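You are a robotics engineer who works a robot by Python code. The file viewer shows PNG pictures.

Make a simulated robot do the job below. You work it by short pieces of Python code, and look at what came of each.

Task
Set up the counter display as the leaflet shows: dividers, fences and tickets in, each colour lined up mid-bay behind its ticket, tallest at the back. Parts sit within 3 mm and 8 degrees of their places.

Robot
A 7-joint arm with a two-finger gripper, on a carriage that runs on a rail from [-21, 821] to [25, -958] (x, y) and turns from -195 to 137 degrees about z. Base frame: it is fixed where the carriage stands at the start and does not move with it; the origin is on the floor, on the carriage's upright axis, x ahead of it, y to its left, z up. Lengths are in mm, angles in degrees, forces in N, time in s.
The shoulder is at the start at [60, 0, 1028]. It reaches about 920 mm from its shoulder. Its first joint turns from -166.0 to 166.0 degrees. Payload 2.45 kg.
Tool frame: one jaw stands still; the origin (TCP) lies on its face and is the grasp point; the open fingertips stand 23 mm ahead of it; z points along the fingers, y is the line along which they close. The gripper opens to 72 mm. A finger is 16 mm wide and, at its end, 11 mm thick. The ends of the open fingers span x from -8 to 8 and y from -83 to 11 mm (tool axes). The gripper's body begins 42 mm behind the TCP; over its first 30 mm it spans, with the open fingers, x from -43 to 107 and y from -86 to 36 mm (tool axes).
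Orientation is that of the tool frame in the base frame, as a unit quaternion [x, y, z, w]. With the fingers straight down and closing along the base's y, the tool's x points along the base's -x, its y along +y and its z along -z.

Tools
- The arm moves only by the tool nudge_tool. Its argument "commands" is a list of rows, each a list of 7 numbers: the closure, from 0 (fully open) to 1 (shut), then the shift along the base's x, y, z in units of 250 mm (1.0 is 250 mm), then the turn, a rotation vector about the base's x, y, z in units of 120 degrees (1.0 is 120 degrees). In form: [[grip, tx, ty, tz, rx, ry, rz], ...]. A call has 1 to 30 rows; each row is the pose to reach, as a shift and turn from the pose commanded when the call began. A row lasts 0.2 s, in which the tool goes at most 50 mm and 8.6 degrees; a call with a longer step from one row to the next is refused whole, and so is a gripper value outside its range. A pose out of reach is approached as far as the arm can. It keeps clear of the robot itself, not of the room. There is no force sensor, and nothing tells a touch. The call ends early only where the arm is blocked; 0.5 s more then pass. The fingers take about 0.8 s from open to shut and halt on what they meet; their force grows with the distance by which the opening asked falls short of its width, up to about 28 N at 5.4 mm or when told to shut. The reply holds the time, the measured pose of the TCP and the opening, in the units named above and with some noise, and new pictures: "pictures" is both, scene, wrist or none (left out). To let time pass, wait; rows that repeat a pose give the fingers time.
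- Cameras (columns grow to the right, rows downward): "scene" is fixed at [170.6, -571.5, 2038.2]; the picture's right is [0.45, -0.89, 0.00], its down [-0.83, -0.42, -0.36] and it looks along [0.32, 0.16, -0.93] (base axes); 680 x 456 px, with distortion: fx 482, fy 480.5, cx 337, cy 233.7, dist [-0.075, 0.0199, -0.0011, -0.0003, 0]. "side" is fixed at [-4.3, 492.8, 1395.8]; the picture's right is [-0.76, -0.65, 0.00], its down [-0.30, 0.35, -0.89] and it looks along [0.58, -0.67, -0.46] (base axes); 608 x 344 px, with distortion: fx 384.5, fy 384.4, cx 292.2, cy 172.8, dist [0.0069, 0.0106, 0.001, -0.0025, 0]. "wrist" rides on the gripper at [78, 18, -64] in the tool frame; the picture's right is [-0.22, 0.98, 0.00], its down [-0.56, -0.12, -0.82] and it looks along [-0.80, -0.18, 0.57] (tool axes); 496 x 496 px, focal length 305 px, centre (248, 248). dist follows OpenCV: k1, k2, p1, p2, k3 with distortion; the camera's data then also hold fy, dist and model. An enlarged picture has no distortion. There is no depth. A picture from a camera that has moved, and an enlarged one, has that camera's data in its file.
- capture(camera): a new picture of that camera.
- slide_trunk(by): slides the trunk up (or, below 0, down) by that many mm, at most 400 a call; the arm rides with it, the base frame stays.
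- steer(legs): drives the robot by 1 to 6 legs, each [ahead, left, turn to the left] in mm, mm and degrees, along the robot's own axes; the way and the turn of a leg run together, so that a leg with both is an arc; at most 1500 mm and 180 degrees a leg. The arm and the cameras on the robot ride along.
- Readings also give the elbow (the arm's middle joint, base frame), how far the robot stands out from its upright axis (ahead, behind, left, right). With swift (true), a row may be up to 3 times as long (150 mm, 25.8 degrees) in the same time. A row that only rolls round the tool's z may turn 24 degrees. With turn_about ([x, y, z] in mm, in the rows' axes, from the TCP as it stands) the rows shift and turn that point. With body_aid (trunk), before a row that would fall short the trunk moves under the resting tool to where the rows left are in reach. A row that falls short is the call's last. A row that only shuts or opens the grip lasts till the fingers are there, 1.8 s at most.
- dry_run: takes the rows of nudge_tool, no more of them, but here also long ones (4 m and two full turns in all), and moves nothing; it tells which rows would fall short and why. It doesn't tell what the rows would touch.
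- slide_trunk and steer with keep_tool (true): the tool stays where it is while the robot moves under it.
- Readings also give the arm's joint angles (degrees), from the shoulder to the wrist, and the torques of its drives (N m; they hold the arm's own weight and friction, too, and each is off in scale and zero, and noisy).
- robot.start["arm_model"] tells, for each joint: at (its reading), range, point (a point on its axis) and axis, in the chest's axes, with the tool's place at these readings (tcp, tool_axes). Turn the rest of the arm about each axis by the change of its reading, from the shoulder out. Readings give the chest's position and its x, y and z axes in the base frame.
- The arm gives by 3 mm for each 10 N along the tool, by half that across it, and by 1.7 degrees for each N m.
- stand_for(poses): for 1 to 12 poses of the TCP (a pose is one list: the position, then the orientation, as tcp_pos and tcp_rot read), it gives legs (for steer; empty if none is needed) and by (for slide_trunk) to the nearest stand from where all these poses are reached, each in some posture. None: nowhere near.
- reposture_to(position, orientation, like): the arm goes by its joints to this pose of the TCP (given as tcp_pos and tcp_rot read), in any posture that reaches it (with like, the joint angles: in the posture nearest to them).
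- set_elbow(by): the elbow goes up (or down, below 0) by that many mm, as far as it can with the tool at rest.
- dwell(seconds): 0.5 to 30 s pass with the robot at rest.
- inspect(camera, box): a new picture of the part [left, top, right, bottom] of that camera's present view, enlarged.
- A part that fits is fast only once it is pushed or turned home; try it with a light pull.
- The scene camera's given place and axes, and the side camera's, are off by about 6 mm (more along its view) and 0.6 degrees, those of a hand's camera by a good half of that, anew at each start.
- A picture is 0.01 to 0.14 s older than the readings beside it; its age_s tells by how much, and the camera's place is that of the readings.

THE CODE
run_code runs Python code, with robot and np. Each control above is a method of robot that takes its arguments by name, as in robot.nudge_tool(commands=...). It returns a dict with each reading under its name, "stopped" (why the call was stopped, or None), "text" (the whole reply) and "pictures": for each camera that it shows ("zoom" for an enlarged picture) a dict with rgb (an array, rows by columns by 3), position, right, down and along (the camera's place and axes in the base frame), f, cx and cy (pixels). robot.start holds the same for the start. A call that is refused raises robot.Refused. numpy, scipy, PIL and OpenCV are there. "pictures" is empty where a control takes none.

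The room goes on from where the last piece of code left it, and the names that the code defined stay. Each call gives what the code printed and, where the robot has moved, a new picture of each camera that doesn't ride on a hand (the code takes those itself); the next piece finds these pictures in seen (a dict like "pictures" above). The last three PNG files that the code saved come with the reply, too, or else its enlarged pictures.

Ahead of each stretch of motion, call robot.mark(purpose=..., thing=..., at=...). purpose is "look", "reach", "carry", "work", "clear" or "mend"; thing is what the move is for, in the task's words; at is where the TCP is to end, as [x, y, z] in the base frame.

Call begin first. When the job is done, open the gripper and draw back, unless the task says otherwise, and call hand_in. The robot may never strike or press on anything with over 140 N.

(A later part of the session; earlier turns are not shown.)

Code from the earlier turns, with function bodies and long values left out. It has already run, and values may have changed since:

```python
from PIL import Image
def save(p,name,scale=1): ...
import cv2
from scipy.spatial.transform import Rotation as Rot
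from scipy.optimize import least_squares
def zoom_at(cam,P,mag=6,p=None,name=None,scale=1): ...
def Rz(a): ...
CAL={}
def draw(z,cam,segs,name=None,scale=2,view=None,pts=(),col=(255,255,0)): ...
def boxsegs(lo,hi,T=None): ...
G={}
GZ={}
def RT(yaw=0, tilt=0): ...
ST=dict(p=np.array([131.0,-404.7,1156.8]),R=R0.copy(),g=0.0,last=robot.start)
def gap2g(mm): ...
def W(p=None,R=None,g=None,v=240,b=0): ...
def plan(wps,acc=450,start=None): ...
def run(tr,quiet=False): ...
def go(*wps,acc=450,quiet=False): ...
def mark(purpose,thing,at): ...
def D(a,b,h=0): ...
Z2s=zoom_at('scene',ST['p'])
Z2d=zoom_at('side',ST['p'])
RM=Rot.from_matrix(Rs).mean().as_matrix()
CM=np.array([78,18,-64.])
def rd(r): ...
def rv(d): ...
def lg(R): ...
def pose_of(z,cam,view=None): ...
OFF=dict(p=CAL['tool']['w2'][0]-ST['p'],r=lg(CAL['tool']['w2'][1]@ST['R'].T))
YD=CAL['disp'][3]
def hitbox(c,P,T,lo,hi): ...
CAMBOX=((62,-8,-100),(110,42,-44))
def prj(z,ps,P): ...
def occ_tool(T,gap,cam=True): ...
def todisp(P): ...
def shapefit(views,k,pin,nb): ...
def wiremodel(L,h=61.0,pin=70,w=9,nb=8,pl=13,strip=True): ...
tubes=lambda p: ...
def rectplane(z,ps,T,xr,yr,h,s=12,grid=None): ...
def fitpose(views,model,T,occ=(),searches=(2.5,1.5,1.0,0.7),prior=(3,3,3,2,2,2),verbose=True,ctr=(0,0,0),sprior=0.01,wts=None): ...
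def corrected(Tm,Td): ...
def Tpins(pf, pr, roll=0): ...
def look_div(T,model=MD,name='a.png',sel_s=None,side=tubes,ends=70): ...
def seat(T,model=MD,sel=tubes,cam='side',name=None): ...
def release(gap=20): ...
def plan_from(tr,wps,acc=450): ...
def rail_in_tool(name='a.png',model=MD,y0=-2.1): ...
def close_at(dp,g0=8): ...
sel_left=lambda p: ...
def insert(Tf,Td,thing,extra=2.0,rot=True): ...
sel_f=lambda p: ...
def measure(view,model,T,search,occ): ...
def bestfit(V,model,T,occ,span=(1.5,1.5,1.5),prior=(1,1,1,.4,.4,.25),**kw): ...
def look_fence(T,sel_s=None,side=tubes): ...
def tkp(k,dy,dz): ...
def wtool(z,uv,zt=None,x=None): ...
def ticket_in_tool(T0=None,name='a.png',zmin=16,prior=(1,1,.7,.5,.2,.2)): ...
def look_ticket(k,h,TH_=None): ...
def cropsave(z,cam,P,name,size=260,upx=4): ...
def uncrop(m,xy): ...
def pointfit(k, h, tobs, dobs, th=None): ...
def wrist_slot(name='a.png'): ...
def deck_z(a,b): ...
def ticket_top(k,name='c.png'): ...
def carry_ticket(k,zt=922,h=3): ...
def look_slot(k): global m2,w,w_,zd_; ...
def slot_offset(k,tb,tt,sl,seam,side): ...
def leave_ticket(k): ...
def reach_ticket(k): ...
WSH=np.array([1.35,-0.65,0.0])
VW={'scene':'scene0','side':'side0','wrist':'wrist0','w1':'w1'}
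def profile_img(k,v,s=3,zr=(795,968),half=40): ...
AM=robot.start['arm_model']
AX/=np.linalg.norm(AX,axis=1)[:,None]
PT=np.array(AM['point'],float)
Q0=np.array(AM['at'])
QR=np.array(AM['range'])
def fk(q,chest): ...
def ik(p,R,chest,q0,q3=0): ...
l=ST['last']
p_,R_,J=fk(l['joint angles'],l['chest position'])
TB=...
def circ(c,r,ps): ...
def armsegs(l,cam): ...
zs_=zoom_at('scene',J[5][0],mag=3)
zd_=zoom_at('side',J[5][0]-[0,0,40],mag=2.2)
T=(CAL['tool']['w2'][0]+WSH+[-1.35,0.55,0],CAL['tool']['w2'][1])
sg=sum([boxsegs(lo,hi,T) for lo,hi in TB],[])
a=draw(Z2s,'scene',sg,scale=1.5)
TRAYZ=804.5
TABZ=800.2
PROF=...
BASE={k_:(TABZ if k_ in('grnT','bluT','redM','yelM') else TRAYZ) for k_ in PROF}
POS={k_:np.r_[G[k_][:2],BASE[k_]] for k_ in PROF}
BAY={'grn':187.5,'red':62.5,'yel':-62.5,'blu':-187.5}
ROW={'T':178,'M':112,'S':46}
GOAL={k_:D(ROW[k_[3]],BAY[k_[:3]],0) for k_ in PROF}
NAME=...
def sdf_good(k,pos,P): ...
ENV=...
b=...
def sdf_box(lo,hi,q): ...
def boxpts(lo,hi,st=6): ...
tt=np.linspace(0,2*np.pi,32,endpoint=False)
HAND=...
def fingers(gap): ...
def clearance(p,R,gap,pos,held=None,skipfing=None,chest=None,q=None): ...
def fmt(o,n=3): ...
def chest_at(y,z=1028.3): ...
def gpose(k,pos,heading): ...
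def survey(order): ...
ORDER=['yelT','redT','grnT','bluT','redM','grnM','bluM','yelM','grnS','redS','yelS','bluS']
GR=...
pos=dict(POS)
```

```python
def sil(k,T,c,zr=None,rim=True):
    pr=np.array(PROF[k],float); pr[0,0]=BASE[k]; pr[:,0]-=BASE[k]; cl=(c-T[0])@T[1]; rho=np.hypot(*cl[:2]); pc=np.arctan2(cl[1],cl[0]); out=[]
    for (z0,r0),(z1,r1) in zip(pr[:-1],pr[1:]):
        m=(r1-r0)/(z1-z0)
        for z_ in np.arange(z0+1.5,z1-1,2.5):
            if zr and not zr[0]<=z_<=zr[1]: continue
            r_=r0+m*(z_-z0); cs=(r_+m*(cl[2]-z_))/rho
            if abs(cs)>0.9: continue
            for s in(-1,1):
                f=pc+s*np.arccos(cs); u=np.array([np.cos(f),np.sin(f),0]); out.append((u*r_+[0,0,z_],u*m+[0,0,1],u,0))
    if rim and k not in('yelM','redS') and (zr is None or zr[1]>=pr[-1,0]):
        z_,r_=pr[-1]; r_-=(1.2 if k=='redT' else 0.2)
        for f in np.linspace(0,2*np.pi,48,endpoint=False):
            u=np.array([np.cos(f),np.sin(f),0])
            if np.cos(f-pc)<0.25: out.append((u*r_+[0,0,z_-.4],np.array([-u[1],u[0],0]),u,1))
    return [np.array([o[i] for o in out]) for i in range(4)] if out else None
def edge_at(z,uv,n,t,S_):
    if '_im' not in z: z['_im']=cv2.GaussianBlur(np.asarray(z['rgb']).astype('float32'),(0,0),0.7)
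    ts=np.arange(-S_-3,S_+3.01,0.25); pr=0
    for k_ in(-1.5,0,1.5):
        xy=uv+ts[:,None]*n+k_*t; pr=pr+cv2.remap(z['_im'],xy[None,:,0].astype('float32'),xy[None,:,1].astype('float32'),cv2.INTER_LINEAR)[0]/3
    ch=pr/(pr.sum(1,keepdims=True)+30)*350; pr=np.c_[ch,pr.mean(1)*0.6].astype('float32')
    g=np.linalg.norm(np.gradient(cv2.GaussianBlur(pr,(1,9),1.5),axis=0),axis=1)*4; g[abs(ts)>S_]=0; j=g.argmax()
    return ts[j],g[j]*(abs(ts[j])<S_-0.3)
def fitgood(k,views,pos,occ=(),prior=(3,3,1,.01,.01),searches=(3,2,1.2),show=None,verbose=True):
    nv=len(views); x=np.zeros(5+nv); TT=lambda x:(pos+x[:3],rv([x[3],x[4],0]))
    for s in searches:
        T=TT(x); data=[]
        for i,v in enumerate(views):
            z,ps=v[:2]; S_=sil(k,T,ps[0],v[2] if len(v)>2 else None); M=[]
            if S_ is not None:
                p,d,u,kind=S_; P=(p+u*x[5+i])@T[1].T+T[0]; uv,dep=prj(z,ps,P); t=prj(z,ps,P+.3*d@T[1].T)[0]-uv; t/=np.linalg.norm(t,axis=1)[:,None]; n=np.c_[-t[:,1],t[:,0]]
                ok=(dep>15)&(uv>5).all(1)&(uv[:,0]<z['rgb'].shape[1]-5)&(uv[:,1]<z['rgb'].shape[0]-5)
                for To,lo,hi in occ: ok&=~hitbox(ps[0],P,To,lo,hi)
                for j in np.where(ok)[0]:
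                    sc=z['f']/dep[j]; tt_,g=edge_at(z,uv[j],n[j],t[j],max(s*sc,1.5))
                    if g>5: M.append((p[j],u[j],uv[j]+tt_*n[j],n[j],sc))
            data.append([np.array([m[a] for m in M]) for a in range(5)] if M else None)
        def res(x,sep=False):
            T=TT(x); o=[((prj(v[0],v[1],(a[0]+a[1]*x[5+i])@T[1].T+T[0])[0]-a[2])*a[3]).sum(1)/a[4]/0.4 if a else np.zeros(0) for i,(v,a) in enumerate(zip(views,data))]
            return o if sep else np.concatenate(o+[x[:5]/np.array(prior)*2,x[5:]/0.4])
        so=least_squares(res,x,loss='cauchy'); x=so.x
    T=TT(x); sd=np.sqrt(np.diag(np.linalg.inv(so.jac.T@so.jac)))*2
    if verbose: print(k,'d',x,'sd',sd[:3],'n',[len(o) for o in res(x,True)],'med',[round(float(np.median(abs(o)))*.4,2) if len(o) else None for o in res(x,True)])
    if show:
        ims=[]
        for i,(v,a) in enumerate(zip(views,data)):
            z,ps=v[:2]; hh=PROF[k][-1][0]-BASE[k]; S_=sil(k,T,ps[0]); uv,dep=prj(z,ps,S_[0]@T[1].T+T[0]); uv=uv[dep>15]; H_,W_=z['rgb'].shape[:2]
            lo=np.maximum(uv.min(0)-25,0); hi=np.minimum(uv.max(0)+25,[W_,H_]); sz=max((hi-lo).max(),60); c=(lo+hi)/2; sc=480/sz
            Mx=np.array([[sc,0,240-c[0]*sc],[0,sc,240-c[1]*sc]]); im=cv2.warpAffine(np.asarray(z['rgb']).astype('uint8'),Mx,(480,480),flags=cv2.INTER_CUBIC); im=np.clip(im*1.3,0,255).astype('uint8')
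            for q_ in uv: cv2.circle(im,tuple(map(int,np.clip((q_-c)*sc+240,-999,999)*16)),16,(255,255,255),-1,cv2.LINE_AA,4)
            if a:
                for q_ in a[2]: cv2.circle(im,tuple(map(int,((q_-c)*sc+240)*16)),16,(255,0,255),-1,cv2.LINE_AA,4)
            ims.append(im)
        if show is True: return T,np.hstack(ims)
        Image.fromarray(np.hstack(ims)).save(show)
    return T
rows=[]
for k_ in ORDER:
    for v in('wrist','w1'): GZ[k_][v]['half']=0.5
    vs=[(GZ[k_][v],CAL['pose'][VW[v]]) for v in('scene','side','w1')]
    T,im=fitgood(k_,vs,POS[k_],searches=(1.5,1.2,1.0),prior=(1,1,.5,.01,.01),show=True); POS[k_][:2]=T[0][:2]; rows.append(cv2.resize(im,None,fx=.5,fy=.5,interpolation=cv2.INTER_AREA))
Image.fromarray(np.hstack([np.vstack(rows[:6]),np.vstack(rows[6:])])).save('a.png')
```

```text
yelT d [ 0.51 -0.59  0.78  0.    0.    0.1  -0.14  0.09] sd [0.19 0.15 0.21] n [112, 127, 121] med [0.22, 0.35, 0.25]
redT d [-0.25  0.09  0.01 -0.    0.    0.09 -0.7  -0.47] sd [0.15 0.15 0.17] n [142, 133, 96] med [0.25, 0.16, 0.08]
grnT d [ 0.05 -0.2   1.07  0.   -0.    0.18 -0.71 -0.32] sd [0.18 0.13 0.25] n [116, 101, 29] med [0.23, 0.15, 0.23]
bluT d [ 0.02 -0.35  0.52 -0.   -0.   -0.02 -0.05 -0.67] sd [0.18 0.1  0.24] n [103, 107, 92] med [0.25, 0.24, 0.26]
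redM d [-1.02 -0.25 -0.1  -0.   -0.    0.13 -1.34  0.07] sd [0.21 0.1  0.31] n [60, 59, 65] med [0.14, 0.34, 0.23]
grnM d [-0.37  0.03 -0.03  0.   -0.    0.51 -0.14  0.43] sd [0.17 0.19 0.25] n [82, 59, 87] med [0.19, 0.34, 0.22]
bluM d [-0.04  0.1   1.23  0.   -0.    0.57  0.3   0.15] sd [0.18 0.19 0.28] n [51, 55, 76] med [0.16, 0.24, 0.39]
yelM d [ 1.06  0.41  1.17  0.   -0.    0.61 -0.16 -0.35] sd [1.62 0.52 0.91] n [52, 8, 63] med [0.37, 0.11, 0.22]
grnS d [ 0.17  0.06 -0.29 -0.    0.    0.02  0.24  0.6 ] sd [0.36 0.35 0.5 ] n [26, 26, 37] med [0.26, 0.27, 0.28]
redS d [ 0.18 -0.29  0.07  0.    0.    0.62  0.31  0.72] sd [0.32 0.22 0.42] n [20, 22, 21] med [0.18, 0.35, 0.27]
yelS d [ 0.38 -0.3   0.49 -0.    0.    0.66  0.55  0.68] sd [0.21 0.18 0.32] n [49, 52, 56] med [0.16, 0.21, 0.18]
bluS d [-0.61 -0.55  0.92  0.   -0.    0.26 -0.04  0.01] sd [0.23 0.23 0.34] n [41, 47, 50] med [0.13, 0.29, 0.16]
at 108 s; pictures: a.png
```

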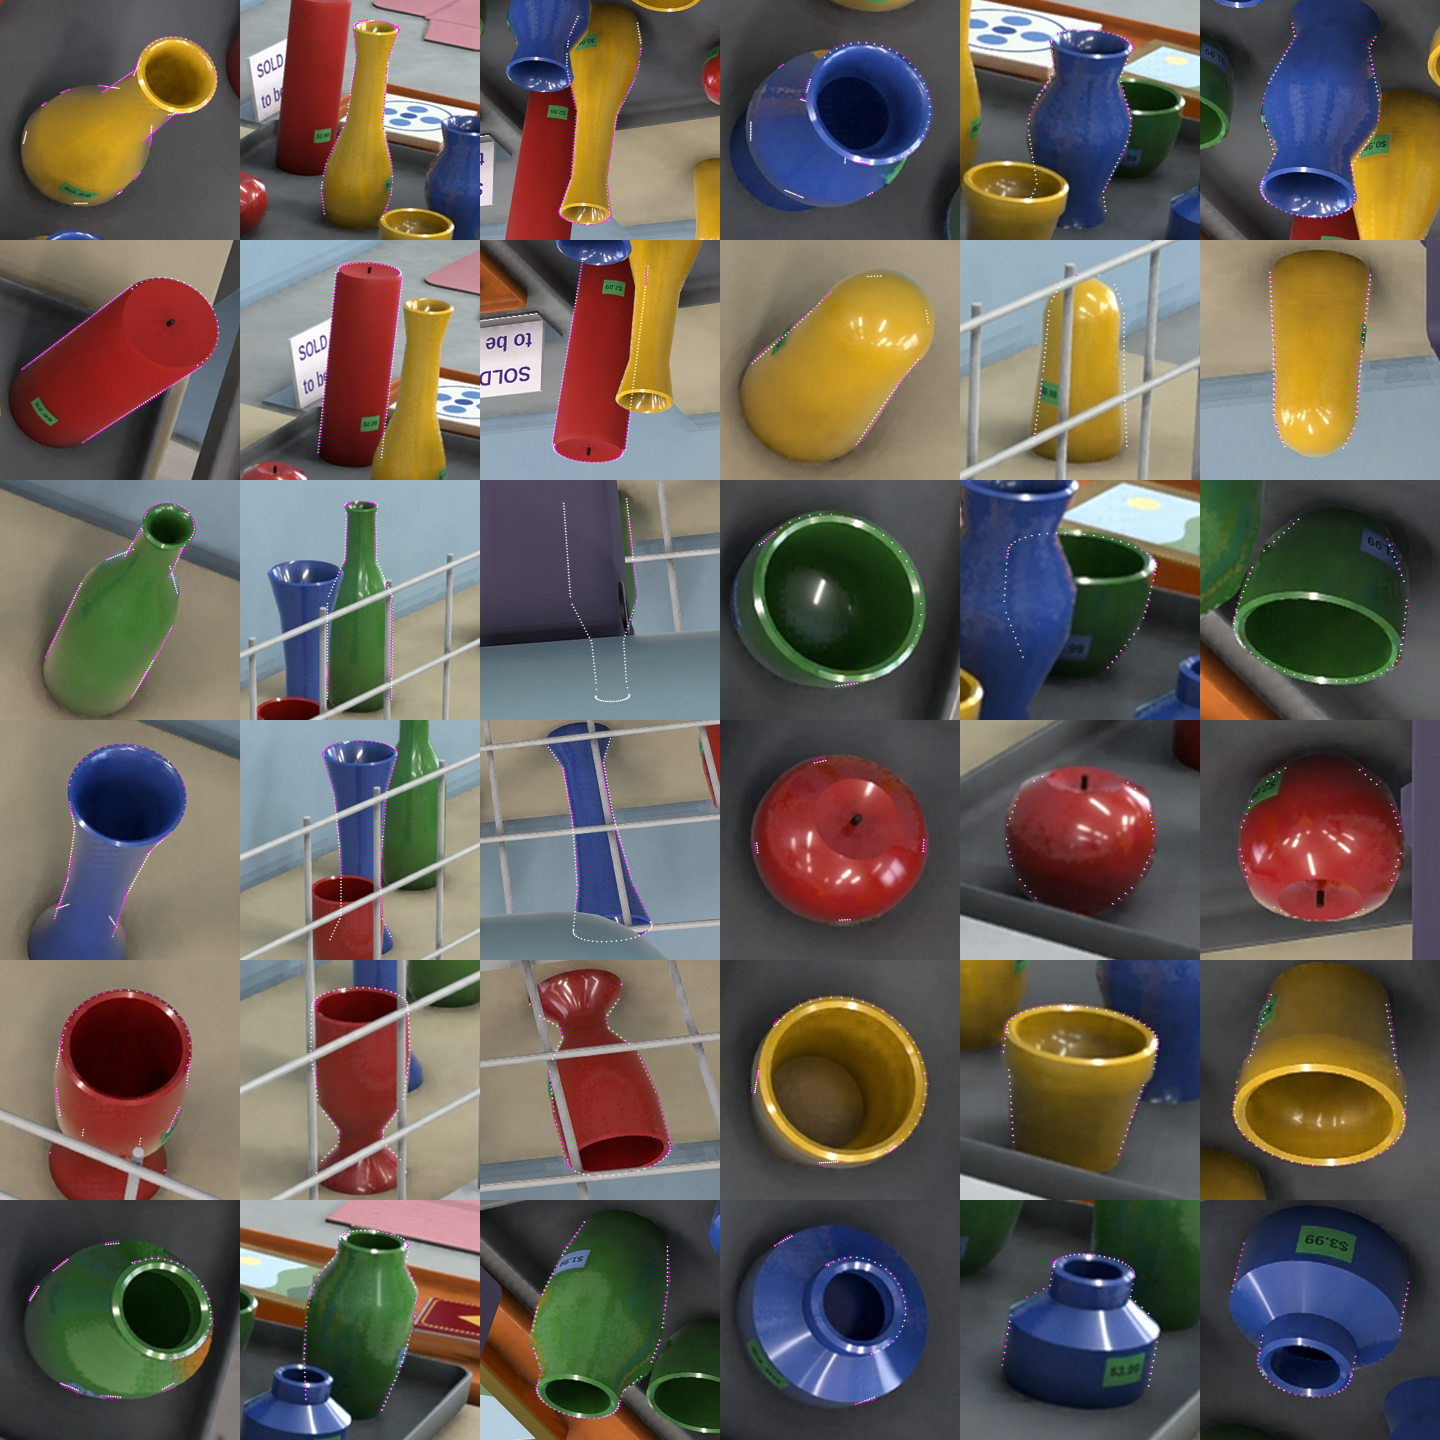

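```python
k_='yelM'; vs=[(GZ[k_][v],CAL['pose'][VW[v]]) for v in('scene','side','w1')]
T=fitgood(k_,vs,POS[k_]+[2.5,-0.7,0],searches=(2,1.5,1.0),prior=(2,2,.5,.01,.01),show='a.png'); POS[k_][:2]=T[0][:2]; print(POS[k_])
leave_ticket('yellow')
OFF['p']=np.zeros(3); OFF['r']=np.zeros(3)
p0=ST['p'].copy()
mark('reach','yellow tall vase',gpose('yelT',POS['yelT'],9)[0])
r=go(W(p0+[2,0,10],v=50,b=4),W(p0+[0,0,70],b=25),W([545,-400,1030],RT(9,15),gap2g(48)))
ticket_top('yellow'); err_before=np.array(r['tcp_pos'])-ST['p']; l0=r
r=robot.steer(legs=[[12.3,-473,0]]); print(r['text'])
```

```text
yelM d [ 1.09 -0.37 -0.12  0.   -0.    0.4  -0.36 -0.33] sd [0.3  0.19 0.55] n [61, 52, 63] med [0.33, 0.31, 0.25]
[ 890.01 -800.29  800.2 ]
t 113.2 cmd [ 545. -400. 1030.] err [-1.5  0.8 -0.5] rot [-0.16 -0.    0.12] gap 47.6 stop None 
  q [36.7, 26.7, 10.8, 101.6, -6.1, 46.6, -53.1] tau [0.14, -21.28, 0.79, -7.84, -0.02, -0.22, -0.13] elbow [241.7, -292.6, 1373.0]
score 1183 [64]
yellow bottom [-30.86 -62.49 -13.82] [ 0.05 -0.01  0.04]
time_s: 116.2
tcp_pos: [558.4, -881.8, 1029.9]
tcp_rot: [-0.082, 0.988, 0.009, 0.131]
finger_gap: 47.6
joint angles: [36.7, 26.7, 10.8, 101.5, -6.1, 46.7, -53.1]
joint torques: [0.22, -21.03, 0.98, -7.86, 0.03, -0.31, -0.06]
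elbow: [256.5, -778.8, 1373.2]
trunk travel left (down, up): [-511.0, 79.0]
robot x, y, heading: [16.3, -657.2, 0.3]
stands out: [571.0, 228.0, 1689.0, 516.0]
chest position: [16.5, -654.9, 1027.9]
chest axes: [[1.0, 0.0062, -0.0001], [-0.0062, 1.0, -0.0002], [0.0001, 0.0002, 1.0]]
at 116 s; pictures: scene, side, a.png, c.png
```

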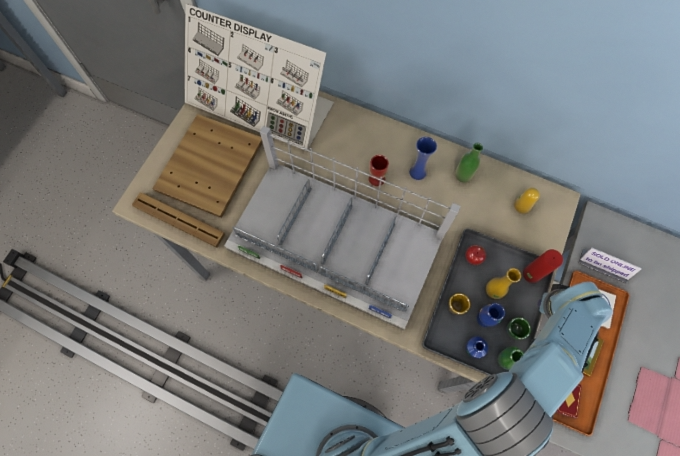

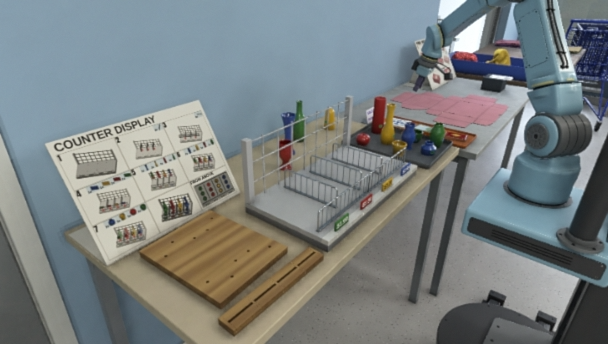

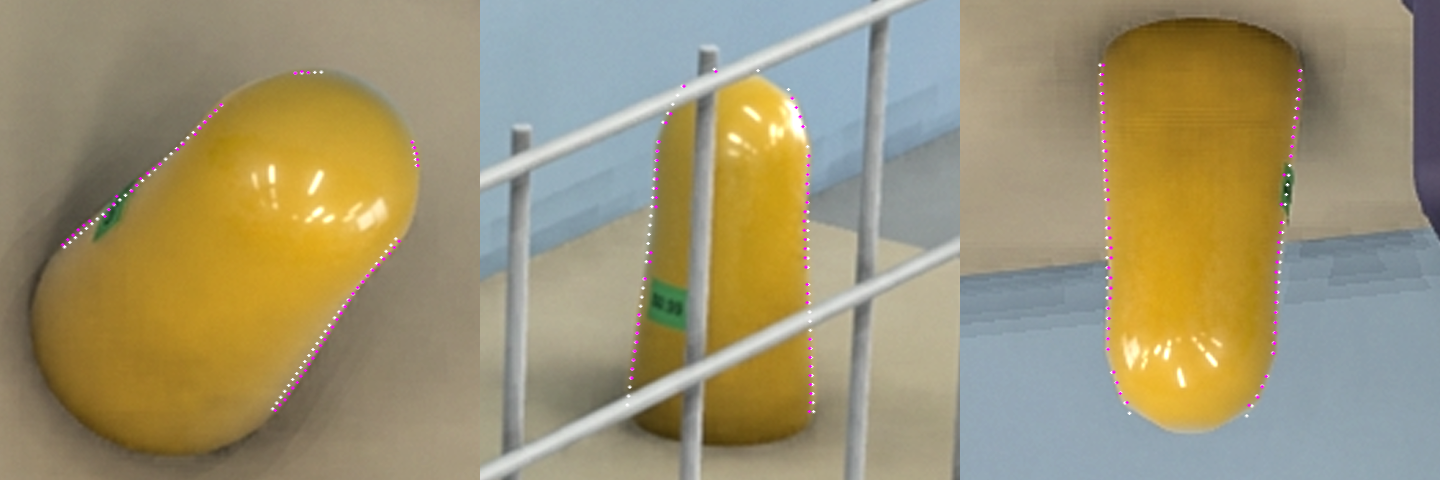

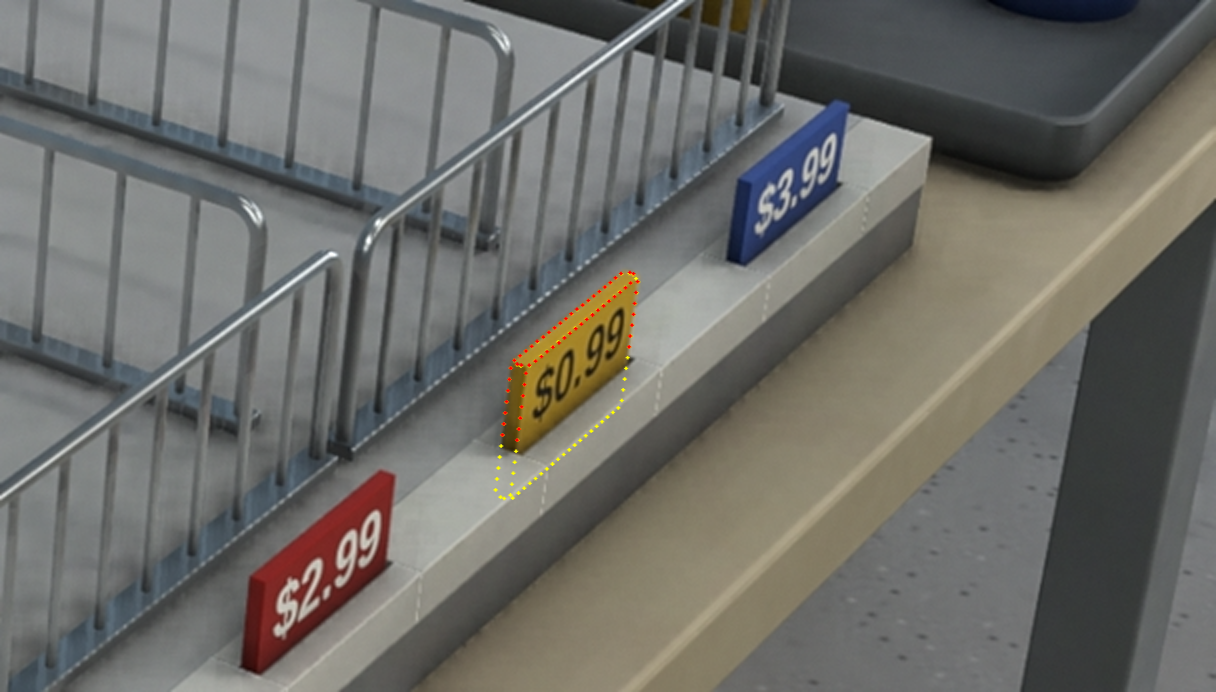

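```python
print(CAMBOX); print([(e[0]) for e in ENV] if isinstance(ENV,list) else ENV.keys())
save(robot.capture(camera='scene')['pictures']['scene'],'s.png',2)
save(robot.capture(camera='side')['pictures']['side'],'d.png',2)
save(robot.capture(camera='wrist')['pictures']['wrist'],'w.png',1.5)
```

```text
((62, -8, -100), (110, 42, -44))
dict_keys(['grid', 'postL', 'postR', 'deck', 'fence', 'tickets', 'table', 'wall', 'leaflet', 'div-125', 'div0', 'div125'])
at 116 s; pictures: s.png, d.png, w.png
```

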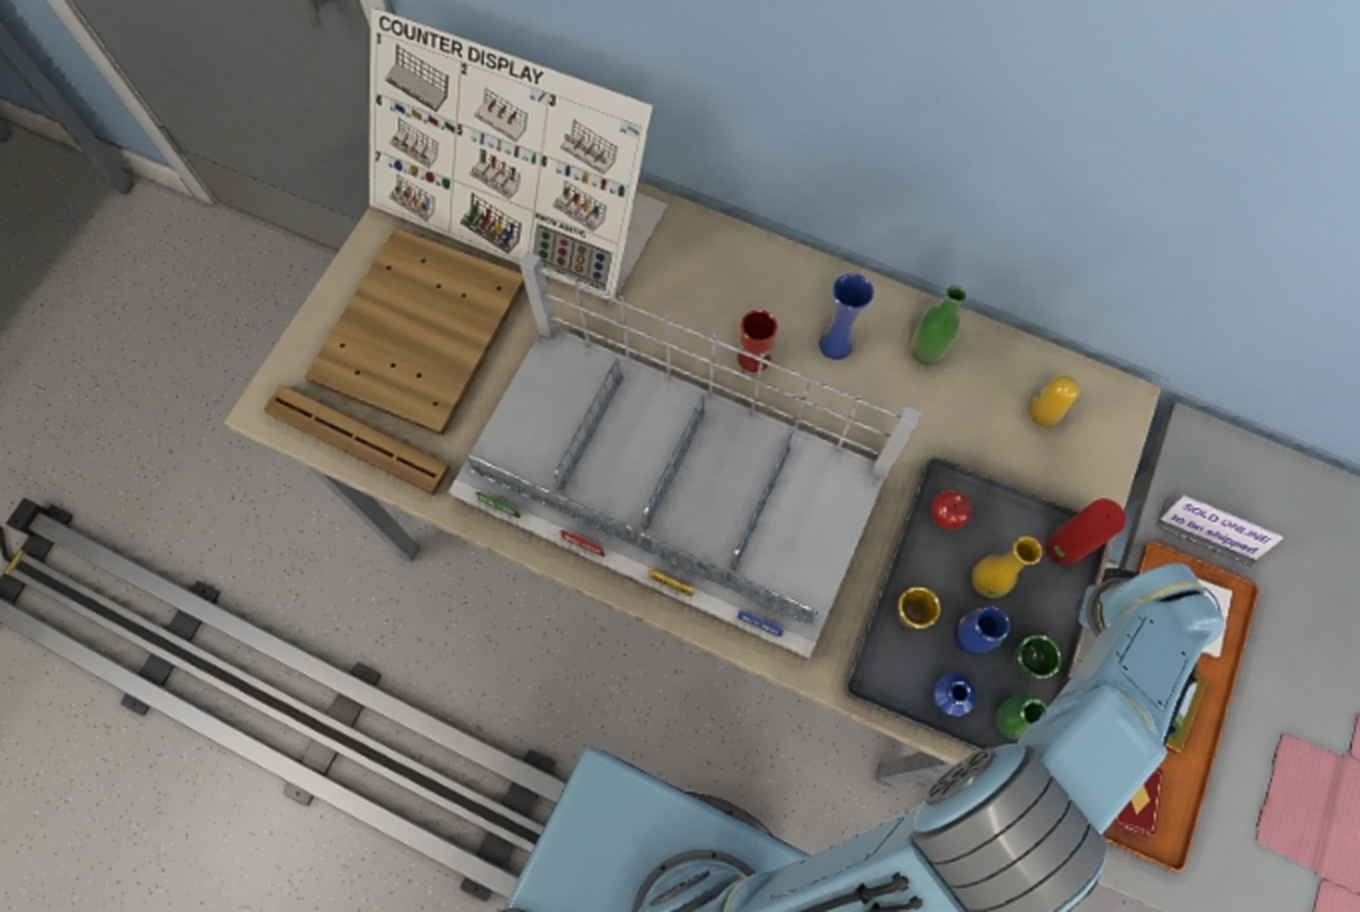

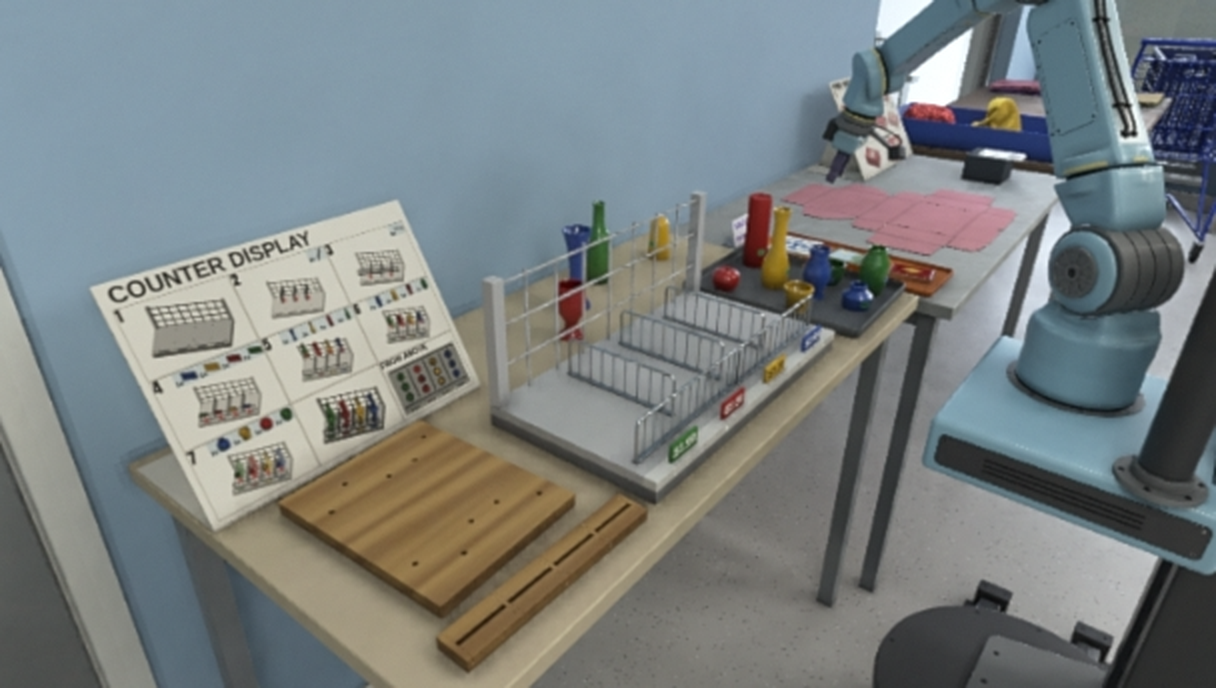

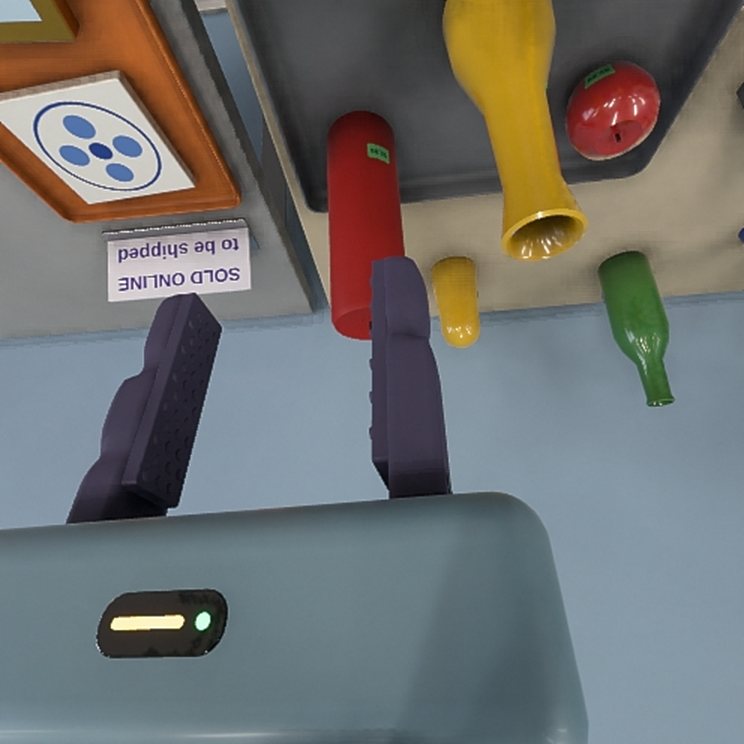

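```python
c=robot.capture(camera='wrist'); print([k for k in c if k not in('pictures',)]); print(c['text'][:500])
print({k:v for k,v in l0.items() if k not in('pictures','text')})
ps=[robot.capture(camera='wrist')['pictures']['wrist'] for i in range(6)]
for p_ in ps: print(p_['position'],p_['along'])
```

```text
['stopped', 'text', 'taken']
taken
{'stopped': None, 'time_s': 113.2, 'tcp_pos': [543.5, -399.2, 1029.5], 'tcp_rot': [-0.079, 0.988, 0.009, 0.13], 'finger_gap': 47.6, 'joint angles': [36.7, 26.7, 10.8, 101.6, -6.1, 46.6, -53.1], 'joint torques': [0.14, -21.28, 0.79, -7.84, -0.02, -0.22, -0.13], 'elbow': [241.7, -292.6, 1373.0], "joints allow a turn about the tool's z of": [340.0, -160.0], 'trunk travel left (down, up)': [-511.0, 79.0], 'robot x, y, heading': [5.4, -167.8, 0.3], 'stands out': [571.0, 228.0, 1203.0, 1003.0], 'chest position': [3.3, -168.2, 1027.8], 'chest axes': [[1.0, 0.0, 0.0], [0.0, 1.0, 0.0], [0.0, 0.0, 1.0]]}
[ 463.7 -880.5 1071.7] [ 0.94 -0.02 -0.34]
[ 463.7 -880.5 1071.7] [ 0.94 -0.02 -0.34]
[ 463.7 -880.5 1071.7] [ 0.94 -0.02 -0.34]
[ 463.7 -880.5 1071.7] [ 0.94 -0.02 -0.34]
[ 463.7 -880.5 1071.7] [ 0.94 -0.02 -0.34]
[ 463.7 -880.5 1071.7] [ 0.94 -0.02 -0.34]
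at 116 s; pictures: none, as the robot has not moved
```

```python
ST['p']=np.array([559.5,-883.1,1030.1]); ST['R']=Rz(0.355)@ST['R']; ST['last']=r; r_steer=r
print('rot err',lg(rd(r)[1]@ST['R'].T))
CH=np.array([16.5,-654.9,1027.9])
def wpic():
    z=robot.capture(camera='wrist')['pictures']['wrist']; z['half']=0.5; return z,pose_of(z,'wrist')
def fview(cam,P,mag=6):
    z=zoom_at(cam,P,mag); return z,pose_of(z,cam)
w=wpic(); T_=rd(ST['last'])
ims=[]
for k in ['yelT','redT','redS','grnT','yelM']:
    T,im=fitgood(k,[w],POS[k],occ=occ_tool(T_,47.6,cam=False),show=True,prior=(3,3,.3,.003,.003)); ims.append(im)
Image.fromarray(np.hstack(ims[:4])).save('a.png')
for k in GR: GR[k]=GR[k][:5]+(-655,)+GR[k][6:]
survey(ORDER)
```

```text
rot err [-0.19 -0.12  0.11]
yelT d [-0.84  0.75  0.07 -0.    0.    0.08] sd [0.66 0.28 0.38] n [122] med [0.23]
redT d [-1.83  0.57 -0.02 -0.    0.   -0.9 ] sd [1.04 0.11 0.31] n [93] med [0.07]
redS d [-0.32  0.6   0.   -0.   -0.    0.28] sd [0.9  0.86 0.3 ] n [15] med [0.15]
grnT d [ 1.47  1.58 -0.08  0.   -0.   -0.99] sd [1.88 1.15 0.45] n [145] med [0.38]
yelM d [-0.97  0.69 -0.01 -0.   -0.   -1.17] sd [2.75 0.78 0.3 ] n [38] med [0.35]
yelT pick [ 616. -796.  961.] q [ 17.  34.   0. 101.   3.  36. -45.] e0 body-yelT 40, mov-redT 53, box-yelT 57
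yelT place [ 630. -418.  991.] q [-25.  37.  -0.  90. -21.  46.  18.] e0 mov-grid 36, fix-grid 36, box-grid 37
      pads 0.6
redT pick [ 717. -866.  934.] q [ 17.  50.  -0.  73. -18.  49.   4.] e0 body-redT 20, box-redT 38, ring-redT 50
redT place [ 627. -286.  964.] q [-36.  48.  -0.  74. -26.  55.  27.] e0 body-redT 20, box-grid 21, mov-grid 35
      pads 0.0
grnT pick [ 898. -602.  943.] q [ -4.  66.   0.  44. -13.  33.  -2.] e0 body-grnT 24, fore-postR 34, fore-grid 36
grnT place [ 619. -174.  977.] q [-48.  52.  -0.  70. -61.  46.  69.] e0 body-grnT 24, mov-grid 32, fix-grid 32
      pads -0.2
bluT pick [ 847. -465.  950.] q [-15.  64.  -0.  45. -18.  47.  -3.] e0 cam-grid 26, body-bluT 29, brk-grid 40
bluT place [ 632. -533.  984.] q [-14.  30.  -0. 109. -36.  14.  40.] e0 mov-postR 24, body-bluT 29, fix-grid 32
      pads 0.4
redM pick [ 756. -396.  898.] q [-17.  68.   0.  42.  -5.  78. -99.] e0 neck-grid 12, wrist-grid 19, cam-grid 20
redM place [ 558. -287.  932.] q [-40.  43.  -0.  90. -28.  41.  41.] e0 mov-div0 15, fix-div125 21, box-redT 22
      pads -0.2
grnM pick [ 450. -876.  874.] q [  35.   34.    0.  127.   47.   17. -103.] e0 body-grnM 16, fix-bluS 23, box-grnM 32
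grnM place [ 555. -160.  903.] q [-49.  57.  -0.  66. -30.  57.  41.] e0 mov-div125 6, body-grnM 16, box-grnT 30
      pads 0.1
bluM pick [ 518. -810.  904.] q [  25.   35.    0.  114.   17.   40. -124.] e0 body-bluM 41, fix-yelS 48, fix-bluS 48
bluM place [ 566. -541.  933.] q [-14.  31.  -0. 115. -15.  23.  16.] e0 box-bluT 17, fix-div-125 26, body-bluT 31
      pads 0.2
yelM pick [ 886. -780.  882.] q [  9.  73.   0.  39. -12.  39.  -8.] e0 body-yelM 32, box-yelM 45, fix-table 58
yelM place [ 558. -417.  916.] q [-32.  35.  -0. 118.  80. -20. -43.] e0 cam-fence 9, mov-div-125 16, cam-div0 19
      pads -0.3
grnS pick [ 565. -884.  846.] q [ 23.  46.  -0. 103. -20.  30.  45.] e0 fix-table 22, mov-table 22, body-grnS 38
grnS place [ 492. -162.  876.] q [-52.  55.  -0.  75. -23.  53.  42.] e0 mov-div125 6, box-grnM 16, fix-deck 18
      pads 0.1
redS pick [ 662. -711.  842.] q [  7.  51.   0.  91.   1.  39. -68.] e0 fix-table 18, mov-table 18, body-redS 33
redS place [ 494. -288.  872.] q [-43.  45.  -0.  99. -20.  36.  41.] e0 mov-div0 7, box-redM 8, fix-deck 13
      pads 0.5
yelS pick [ 512. -721.  847.] q [ 12.  39.   0. 122.  20.  20. -92.] e0 fix-table 23, mov-table 23, body-yelS 36
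yelS place [ 498. -413.  877.] q [-31.  38.  -0. 114. -17.  25.  34.] e0 mov-div-125 7, fix-div0 15, body-div0 18
      pads 0.0
bluS pick [ 466. -797.  837.] q [ 20.  38.   0. 128.  -9.   9.  12.] e0 fix-table 13, mov-table 13, body-bluS 29
bluS place [ 501. -538.  867.] q [-16.  36.   0. 123. -10.  18.  15.] e0 fix-deck 9, mov-deck 9, body-div-125 9
      pads 0.0
at 116 s; pictures: a.png
```

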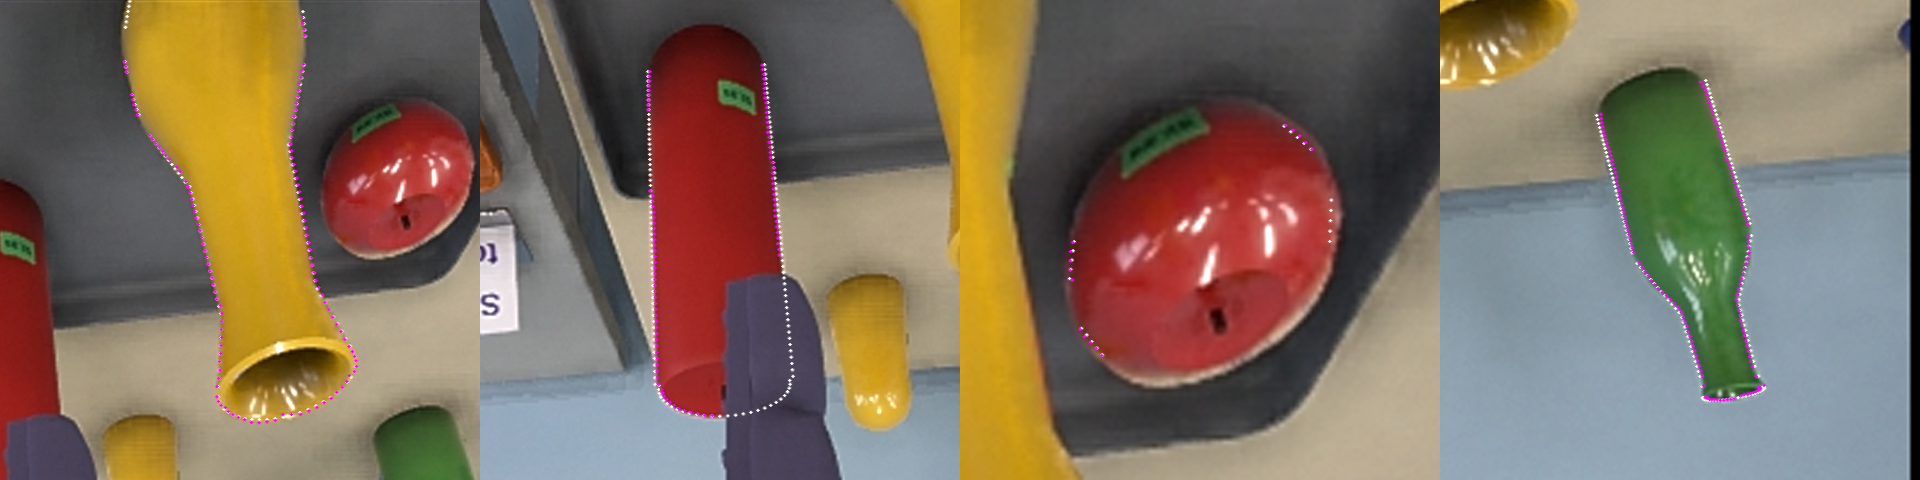

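```python
NOW=dict(POS)
def check(tr,held=None,skip=None,step=1,verbose=False,q=None):
    # held=(k, base position in tool frame)
    q=np.array(ST['last']['joint angles'],float) if q is None else q; q3=q[2]; worst={}; qs=[]; em=0
    for i,(p,R,g) in enumerate(tr):
        q,e=ik(p,R,CH,q,q3); qs.append(q); em=max(em,e)
        if i%step and i!=len(tr)-1: continue
        pos={k:v for k,v in NOW.items() if not(held and k==held[0])}
        gap=72*(1-g) if not held else 2*GR[held[0]][4]
        o=clearance(p,R,gap,pos,held=None if not held else (held[0],p+R@held[1]),skipfing=skip,chest=CH,q=q)
        for d,a,b in o[:6]:
            if d<worst.get((a,b),(999,))[0]: worst[(a,b)]=(d,i)
        if verbose: print(i,p.round(),q.round(),'e%.0f'%e,fmt(o))
    qs=np.array(qs); print('rows',len(tr),'ikerr %.1f'%em,'q4 min %.0f'%qs[:,3].min(),'q6 range %.0f..%.0f'%(qs[:,5].min(),qs[:,5].max()),'max dq',abs(np.diff(qs,axis=0)).max(0).round() if len(qs)>1 else '','end q',qs[-1].round())
    print('   ',', '.join('%s-%s %.0f@%d'%(a,b,d,i) for (a,b),(d,i) in sorted(worst.items(),key=lambda x:x[1][0])[:7]))
    return qs
k='yelT'; p,R=gpose(k,POS[k],GR[k][3]); y_,z_=R[:,1],R[:,2]
tr=plan([W(p-48*z_+5*y_,R,gap2g(50),b=25),W(p+3*y_,R,v=90)])
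check(tr)
mark('reach',NAME[k],p); r=run(tr)
def lookgrip(k,name='a.png',extra=True):
    w=wpic(); T_=rd(ST['last']); gap=ST['last']['finger_gap']; mid=NOW[k]+[0,0,(PROF[k][-1][0]-BASE[k])/2]
    T,im=fitgood(k,[w],NOW[k],occ=occ_tool(T_,gap,cam=False),show=True,prior=(2,2,.3,.003,.003))
    p,R=gpose(k,T[0],GR[k][3]); print('wanted - now (tool axes)',(p-T_[0])@T_[1],' base',p-T_[0], 'from prior',(gpose(k,NOW[k],GR[k][3])[0]-T_[0])@T_[1])
    Image.fromarray(np.hstack([cv2.resize(np.asarray(w[0]['rgb']).astype('uint8'),(720,720),interpolation=cv2.INTER_CUBIC),cv2.resize(im,(720,720))])).save(name)
    return p-T_[0],T
dp,T=lookgrip(k)
```

```text
rows 7 ikerr 0.0 q4 min 101 q6 range 35..46 max dq [4. 2. 0. 0. 1. 2. 5.] end q [ 24.  35.  11. 102.  -9.  35. -34.]
    fix-yelT 3@6, mov-yelT 13@5, body-yelT 40@6, mov-redT 52@6, box-yelT 57@6, fix-bluM 69@6, mov-bluM 96@3
t 118.0 cmd [ 615.2  -792.97  960.8 ] err [-1.7   0.37 -0.6 ] rot [-0.17  0.11  0.12] gap 49.7 stop None 
  q [22.6, 34.3, 8.2, 102.1, -6.3, 35.2, -36.4] tau [-0.24, -23.76, 0.67, -7.13, 0.06, -0.4, -0.11] elbow [319.6, -748.3, 1342.9]
yelT d [-2.08  0.51  1.66  0.   -0.   -0.11] sd [0.96 0.21 0.5 ] n [120] med [0.1]
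wanted - now (tool axes) [-0.22 -2.81 -2.26]  base [ 0.09 -2.83  2.25] from prior [-1.7  -3.64 -0.15]
at 118 s; pictures: scene, side, a.png
```

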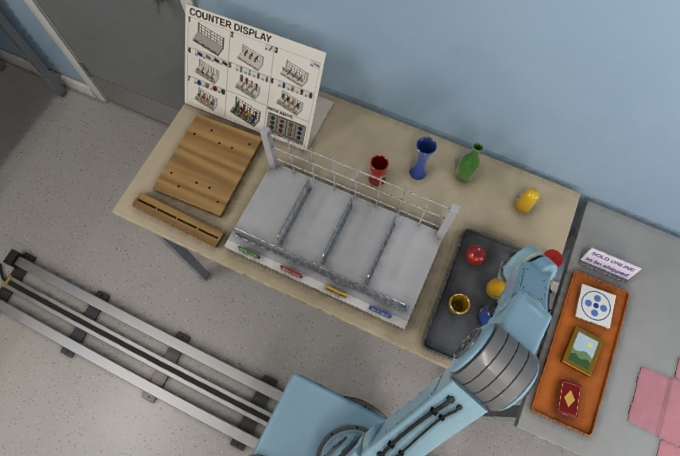

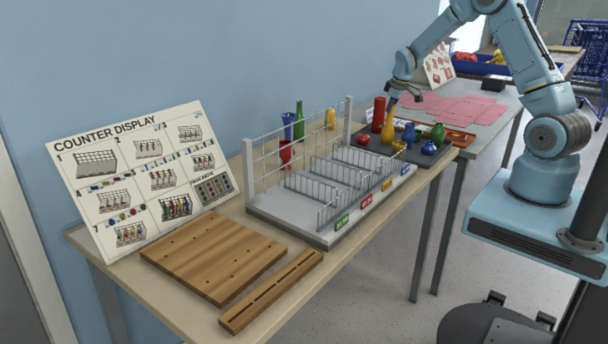

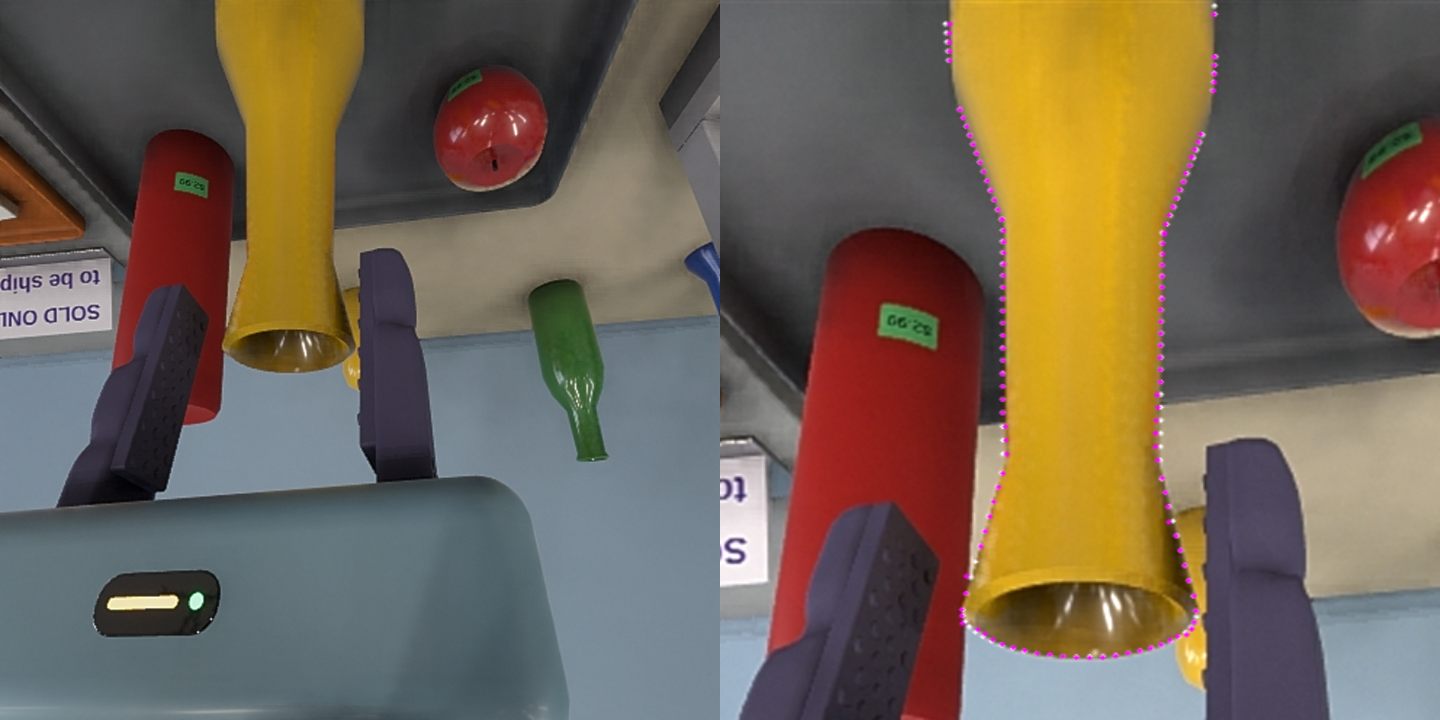

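```python
R=ST['R']; r=close_at(R@np.array([-0.3,-2.9,0]),g0=39)
def held_fit(k,guess=None,fixed=(),name='a.png',prior=(2,2,1.5,.02,.02),wrist=True):
    T_=rd(ST['last']); gap=ST['last']['finger_gap']; hh=PROF[k][-1][0]-BASE[k]
    g=guess if guess is not None else T_[0]+T_[1]@HELD[1]
    views=([wpic()] if wrist else [])+[fview(c,g+[0,0,hh/2],6) for c in fixed]
    T,im=fitgood(k,views,g,occ=occ_tool(T_,gap,cam=False),show=True,prior=prior)
    Image.fromarray(im).save(name); print('base',T[0],'lean',lg(T[1]),'in tool',(T[0]-T_[0])@T_[1])
    return T
T=held_fit(k,NOW[k],('side',))
```

```text
t 118.8 cmd [ 615.94 -795.79  960.87] err [-1.64 -0.21  0.33] rot [-0.28  0.1   0.11] gap 33.2 stop None 
  q [22.9, 34.4, 8.3, 101.7, -6.4, 35.6, -36.7] tau [0.84, -23.46, 1.47, -6.55, 0.15, -0.27, -0.15] elbow [318.3, -750.9, 1341.3]
yelT d [ 0.03 -0.36  1.    0.    0.    0.05 -0.18] sd [0.22 0.14 0.25] n [109, 107] med [0.19, 0.35]
base [ 619.84 -812.55  805.5 ] lean [0. 0. 0.] in tool [ 37.18 -16.5  151.3 ]
at 119 s; pictures: scene, side, a.png
```

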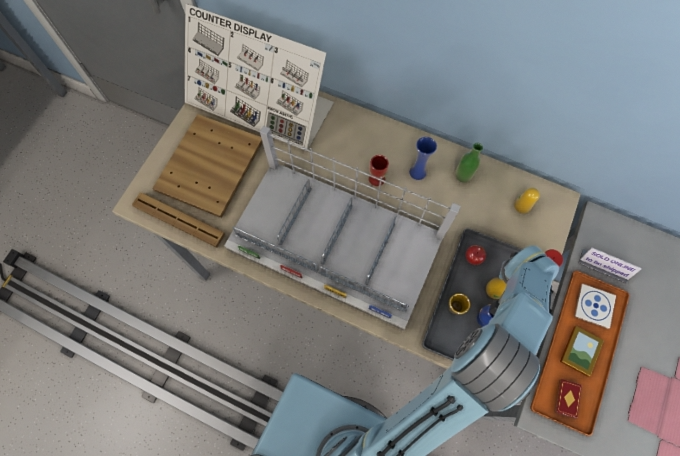

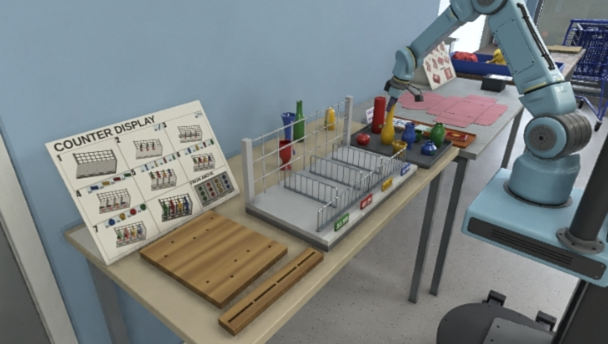

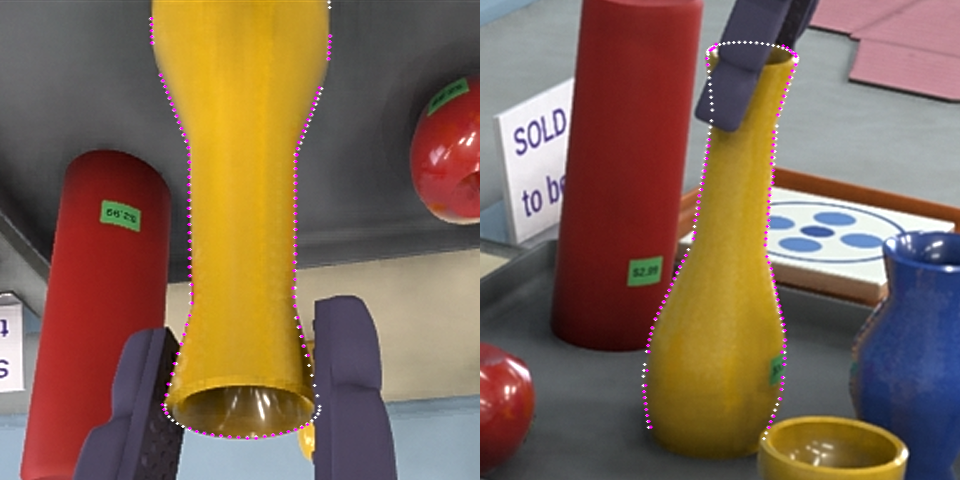

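```python
def sethold(k,base):
    global HELD,HELDC
    T_=rd(ST['last']); HELD=(k,(base-T_[0])@T_[1]); HELDC=(k,(base-ST['p'])@ST['R'])
def B(base,heading=None,R=None,**kw):   # waypoint by the held good's base position
    if R is None: R=ST['R'] if heading is None else RT(heading,GR[HELDC[0]][2])
    return W(np.array(base,float)-R@HELDC[1],R,**kw)
b0=np.array([619.8,-812.5,804.5]); sethold(k,b0); G=GOAL[k]; h=GR[k][6]+YD
tr=plan([B(b0+[0,0,60],v=150,b=35),B([598,-720,925],5,b=50),B([598,-580,925],h,b=50),B([G[0]-3,G[1],925],h,b=35),B(G+[0,0,40],h,b=15,v=150),B(G+[0,0,4],h,v=80)])
check(tr,HELDC)
```

```text
rows 16 ikerr 0.0 q4 min 84 q6 range 38..60 max dq [6. 3. 0. 5. 3. 5. 9.] end q [-20.  37.   8.  89. -29.  48.  23.]
    held-grid 22@14, held-div-125 28@9, held-bluM 30@0, held-div0 33@13, mov-grid 36@14, fix-grid 36@14, box-grid 41@15
at 119 s; pictures: none, as the robot has not moved
```

```python
mark('carry',NAME[k],tr[-1][0]-[0,0,4]); r=run(tr)
def hover(k,fixed=('side','scene'),wrist=True,tilt=2):
    T=held_fit(k,None,fixed,prior=(3,3,1.5,tilt,tilt),wrist=wrist); print('base - goal',T[0]-GOAL[k]); return T
T=hover(k)
```

```text
t 122.5 cmd [ 629.97 -417.83  994.6 ] err [-0.17 -0.67  0.7 ] rot [-0.26  0.16  0.37] gap 33.2 stop None 
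  q [-23.1, 36.6, 2.5, 89.5, -24.2, 47.6, 18.9] tau [-0.53, -25.17, 0.5, -8.07, -0.13, -0.4, -0.11] elbow [326.5, -545.7, 1333.7]
yelT d [-1.14  0.15  2.44 -0.45 -0.95 -0.44 -0.65 -0.19] sd [0.69 0.4  0.29] n [112, 105, 6] med [0.17, 0.32, 0.33]
base [ 631.98 -435.38  841.03] lean [-0.45 -0.95  0.  ] in tool [ 37.95 -16.26 149.61]
base - goal [ 0.34 -0.48  6.81]
at 122 s; pictures: scene, side, a.png
```

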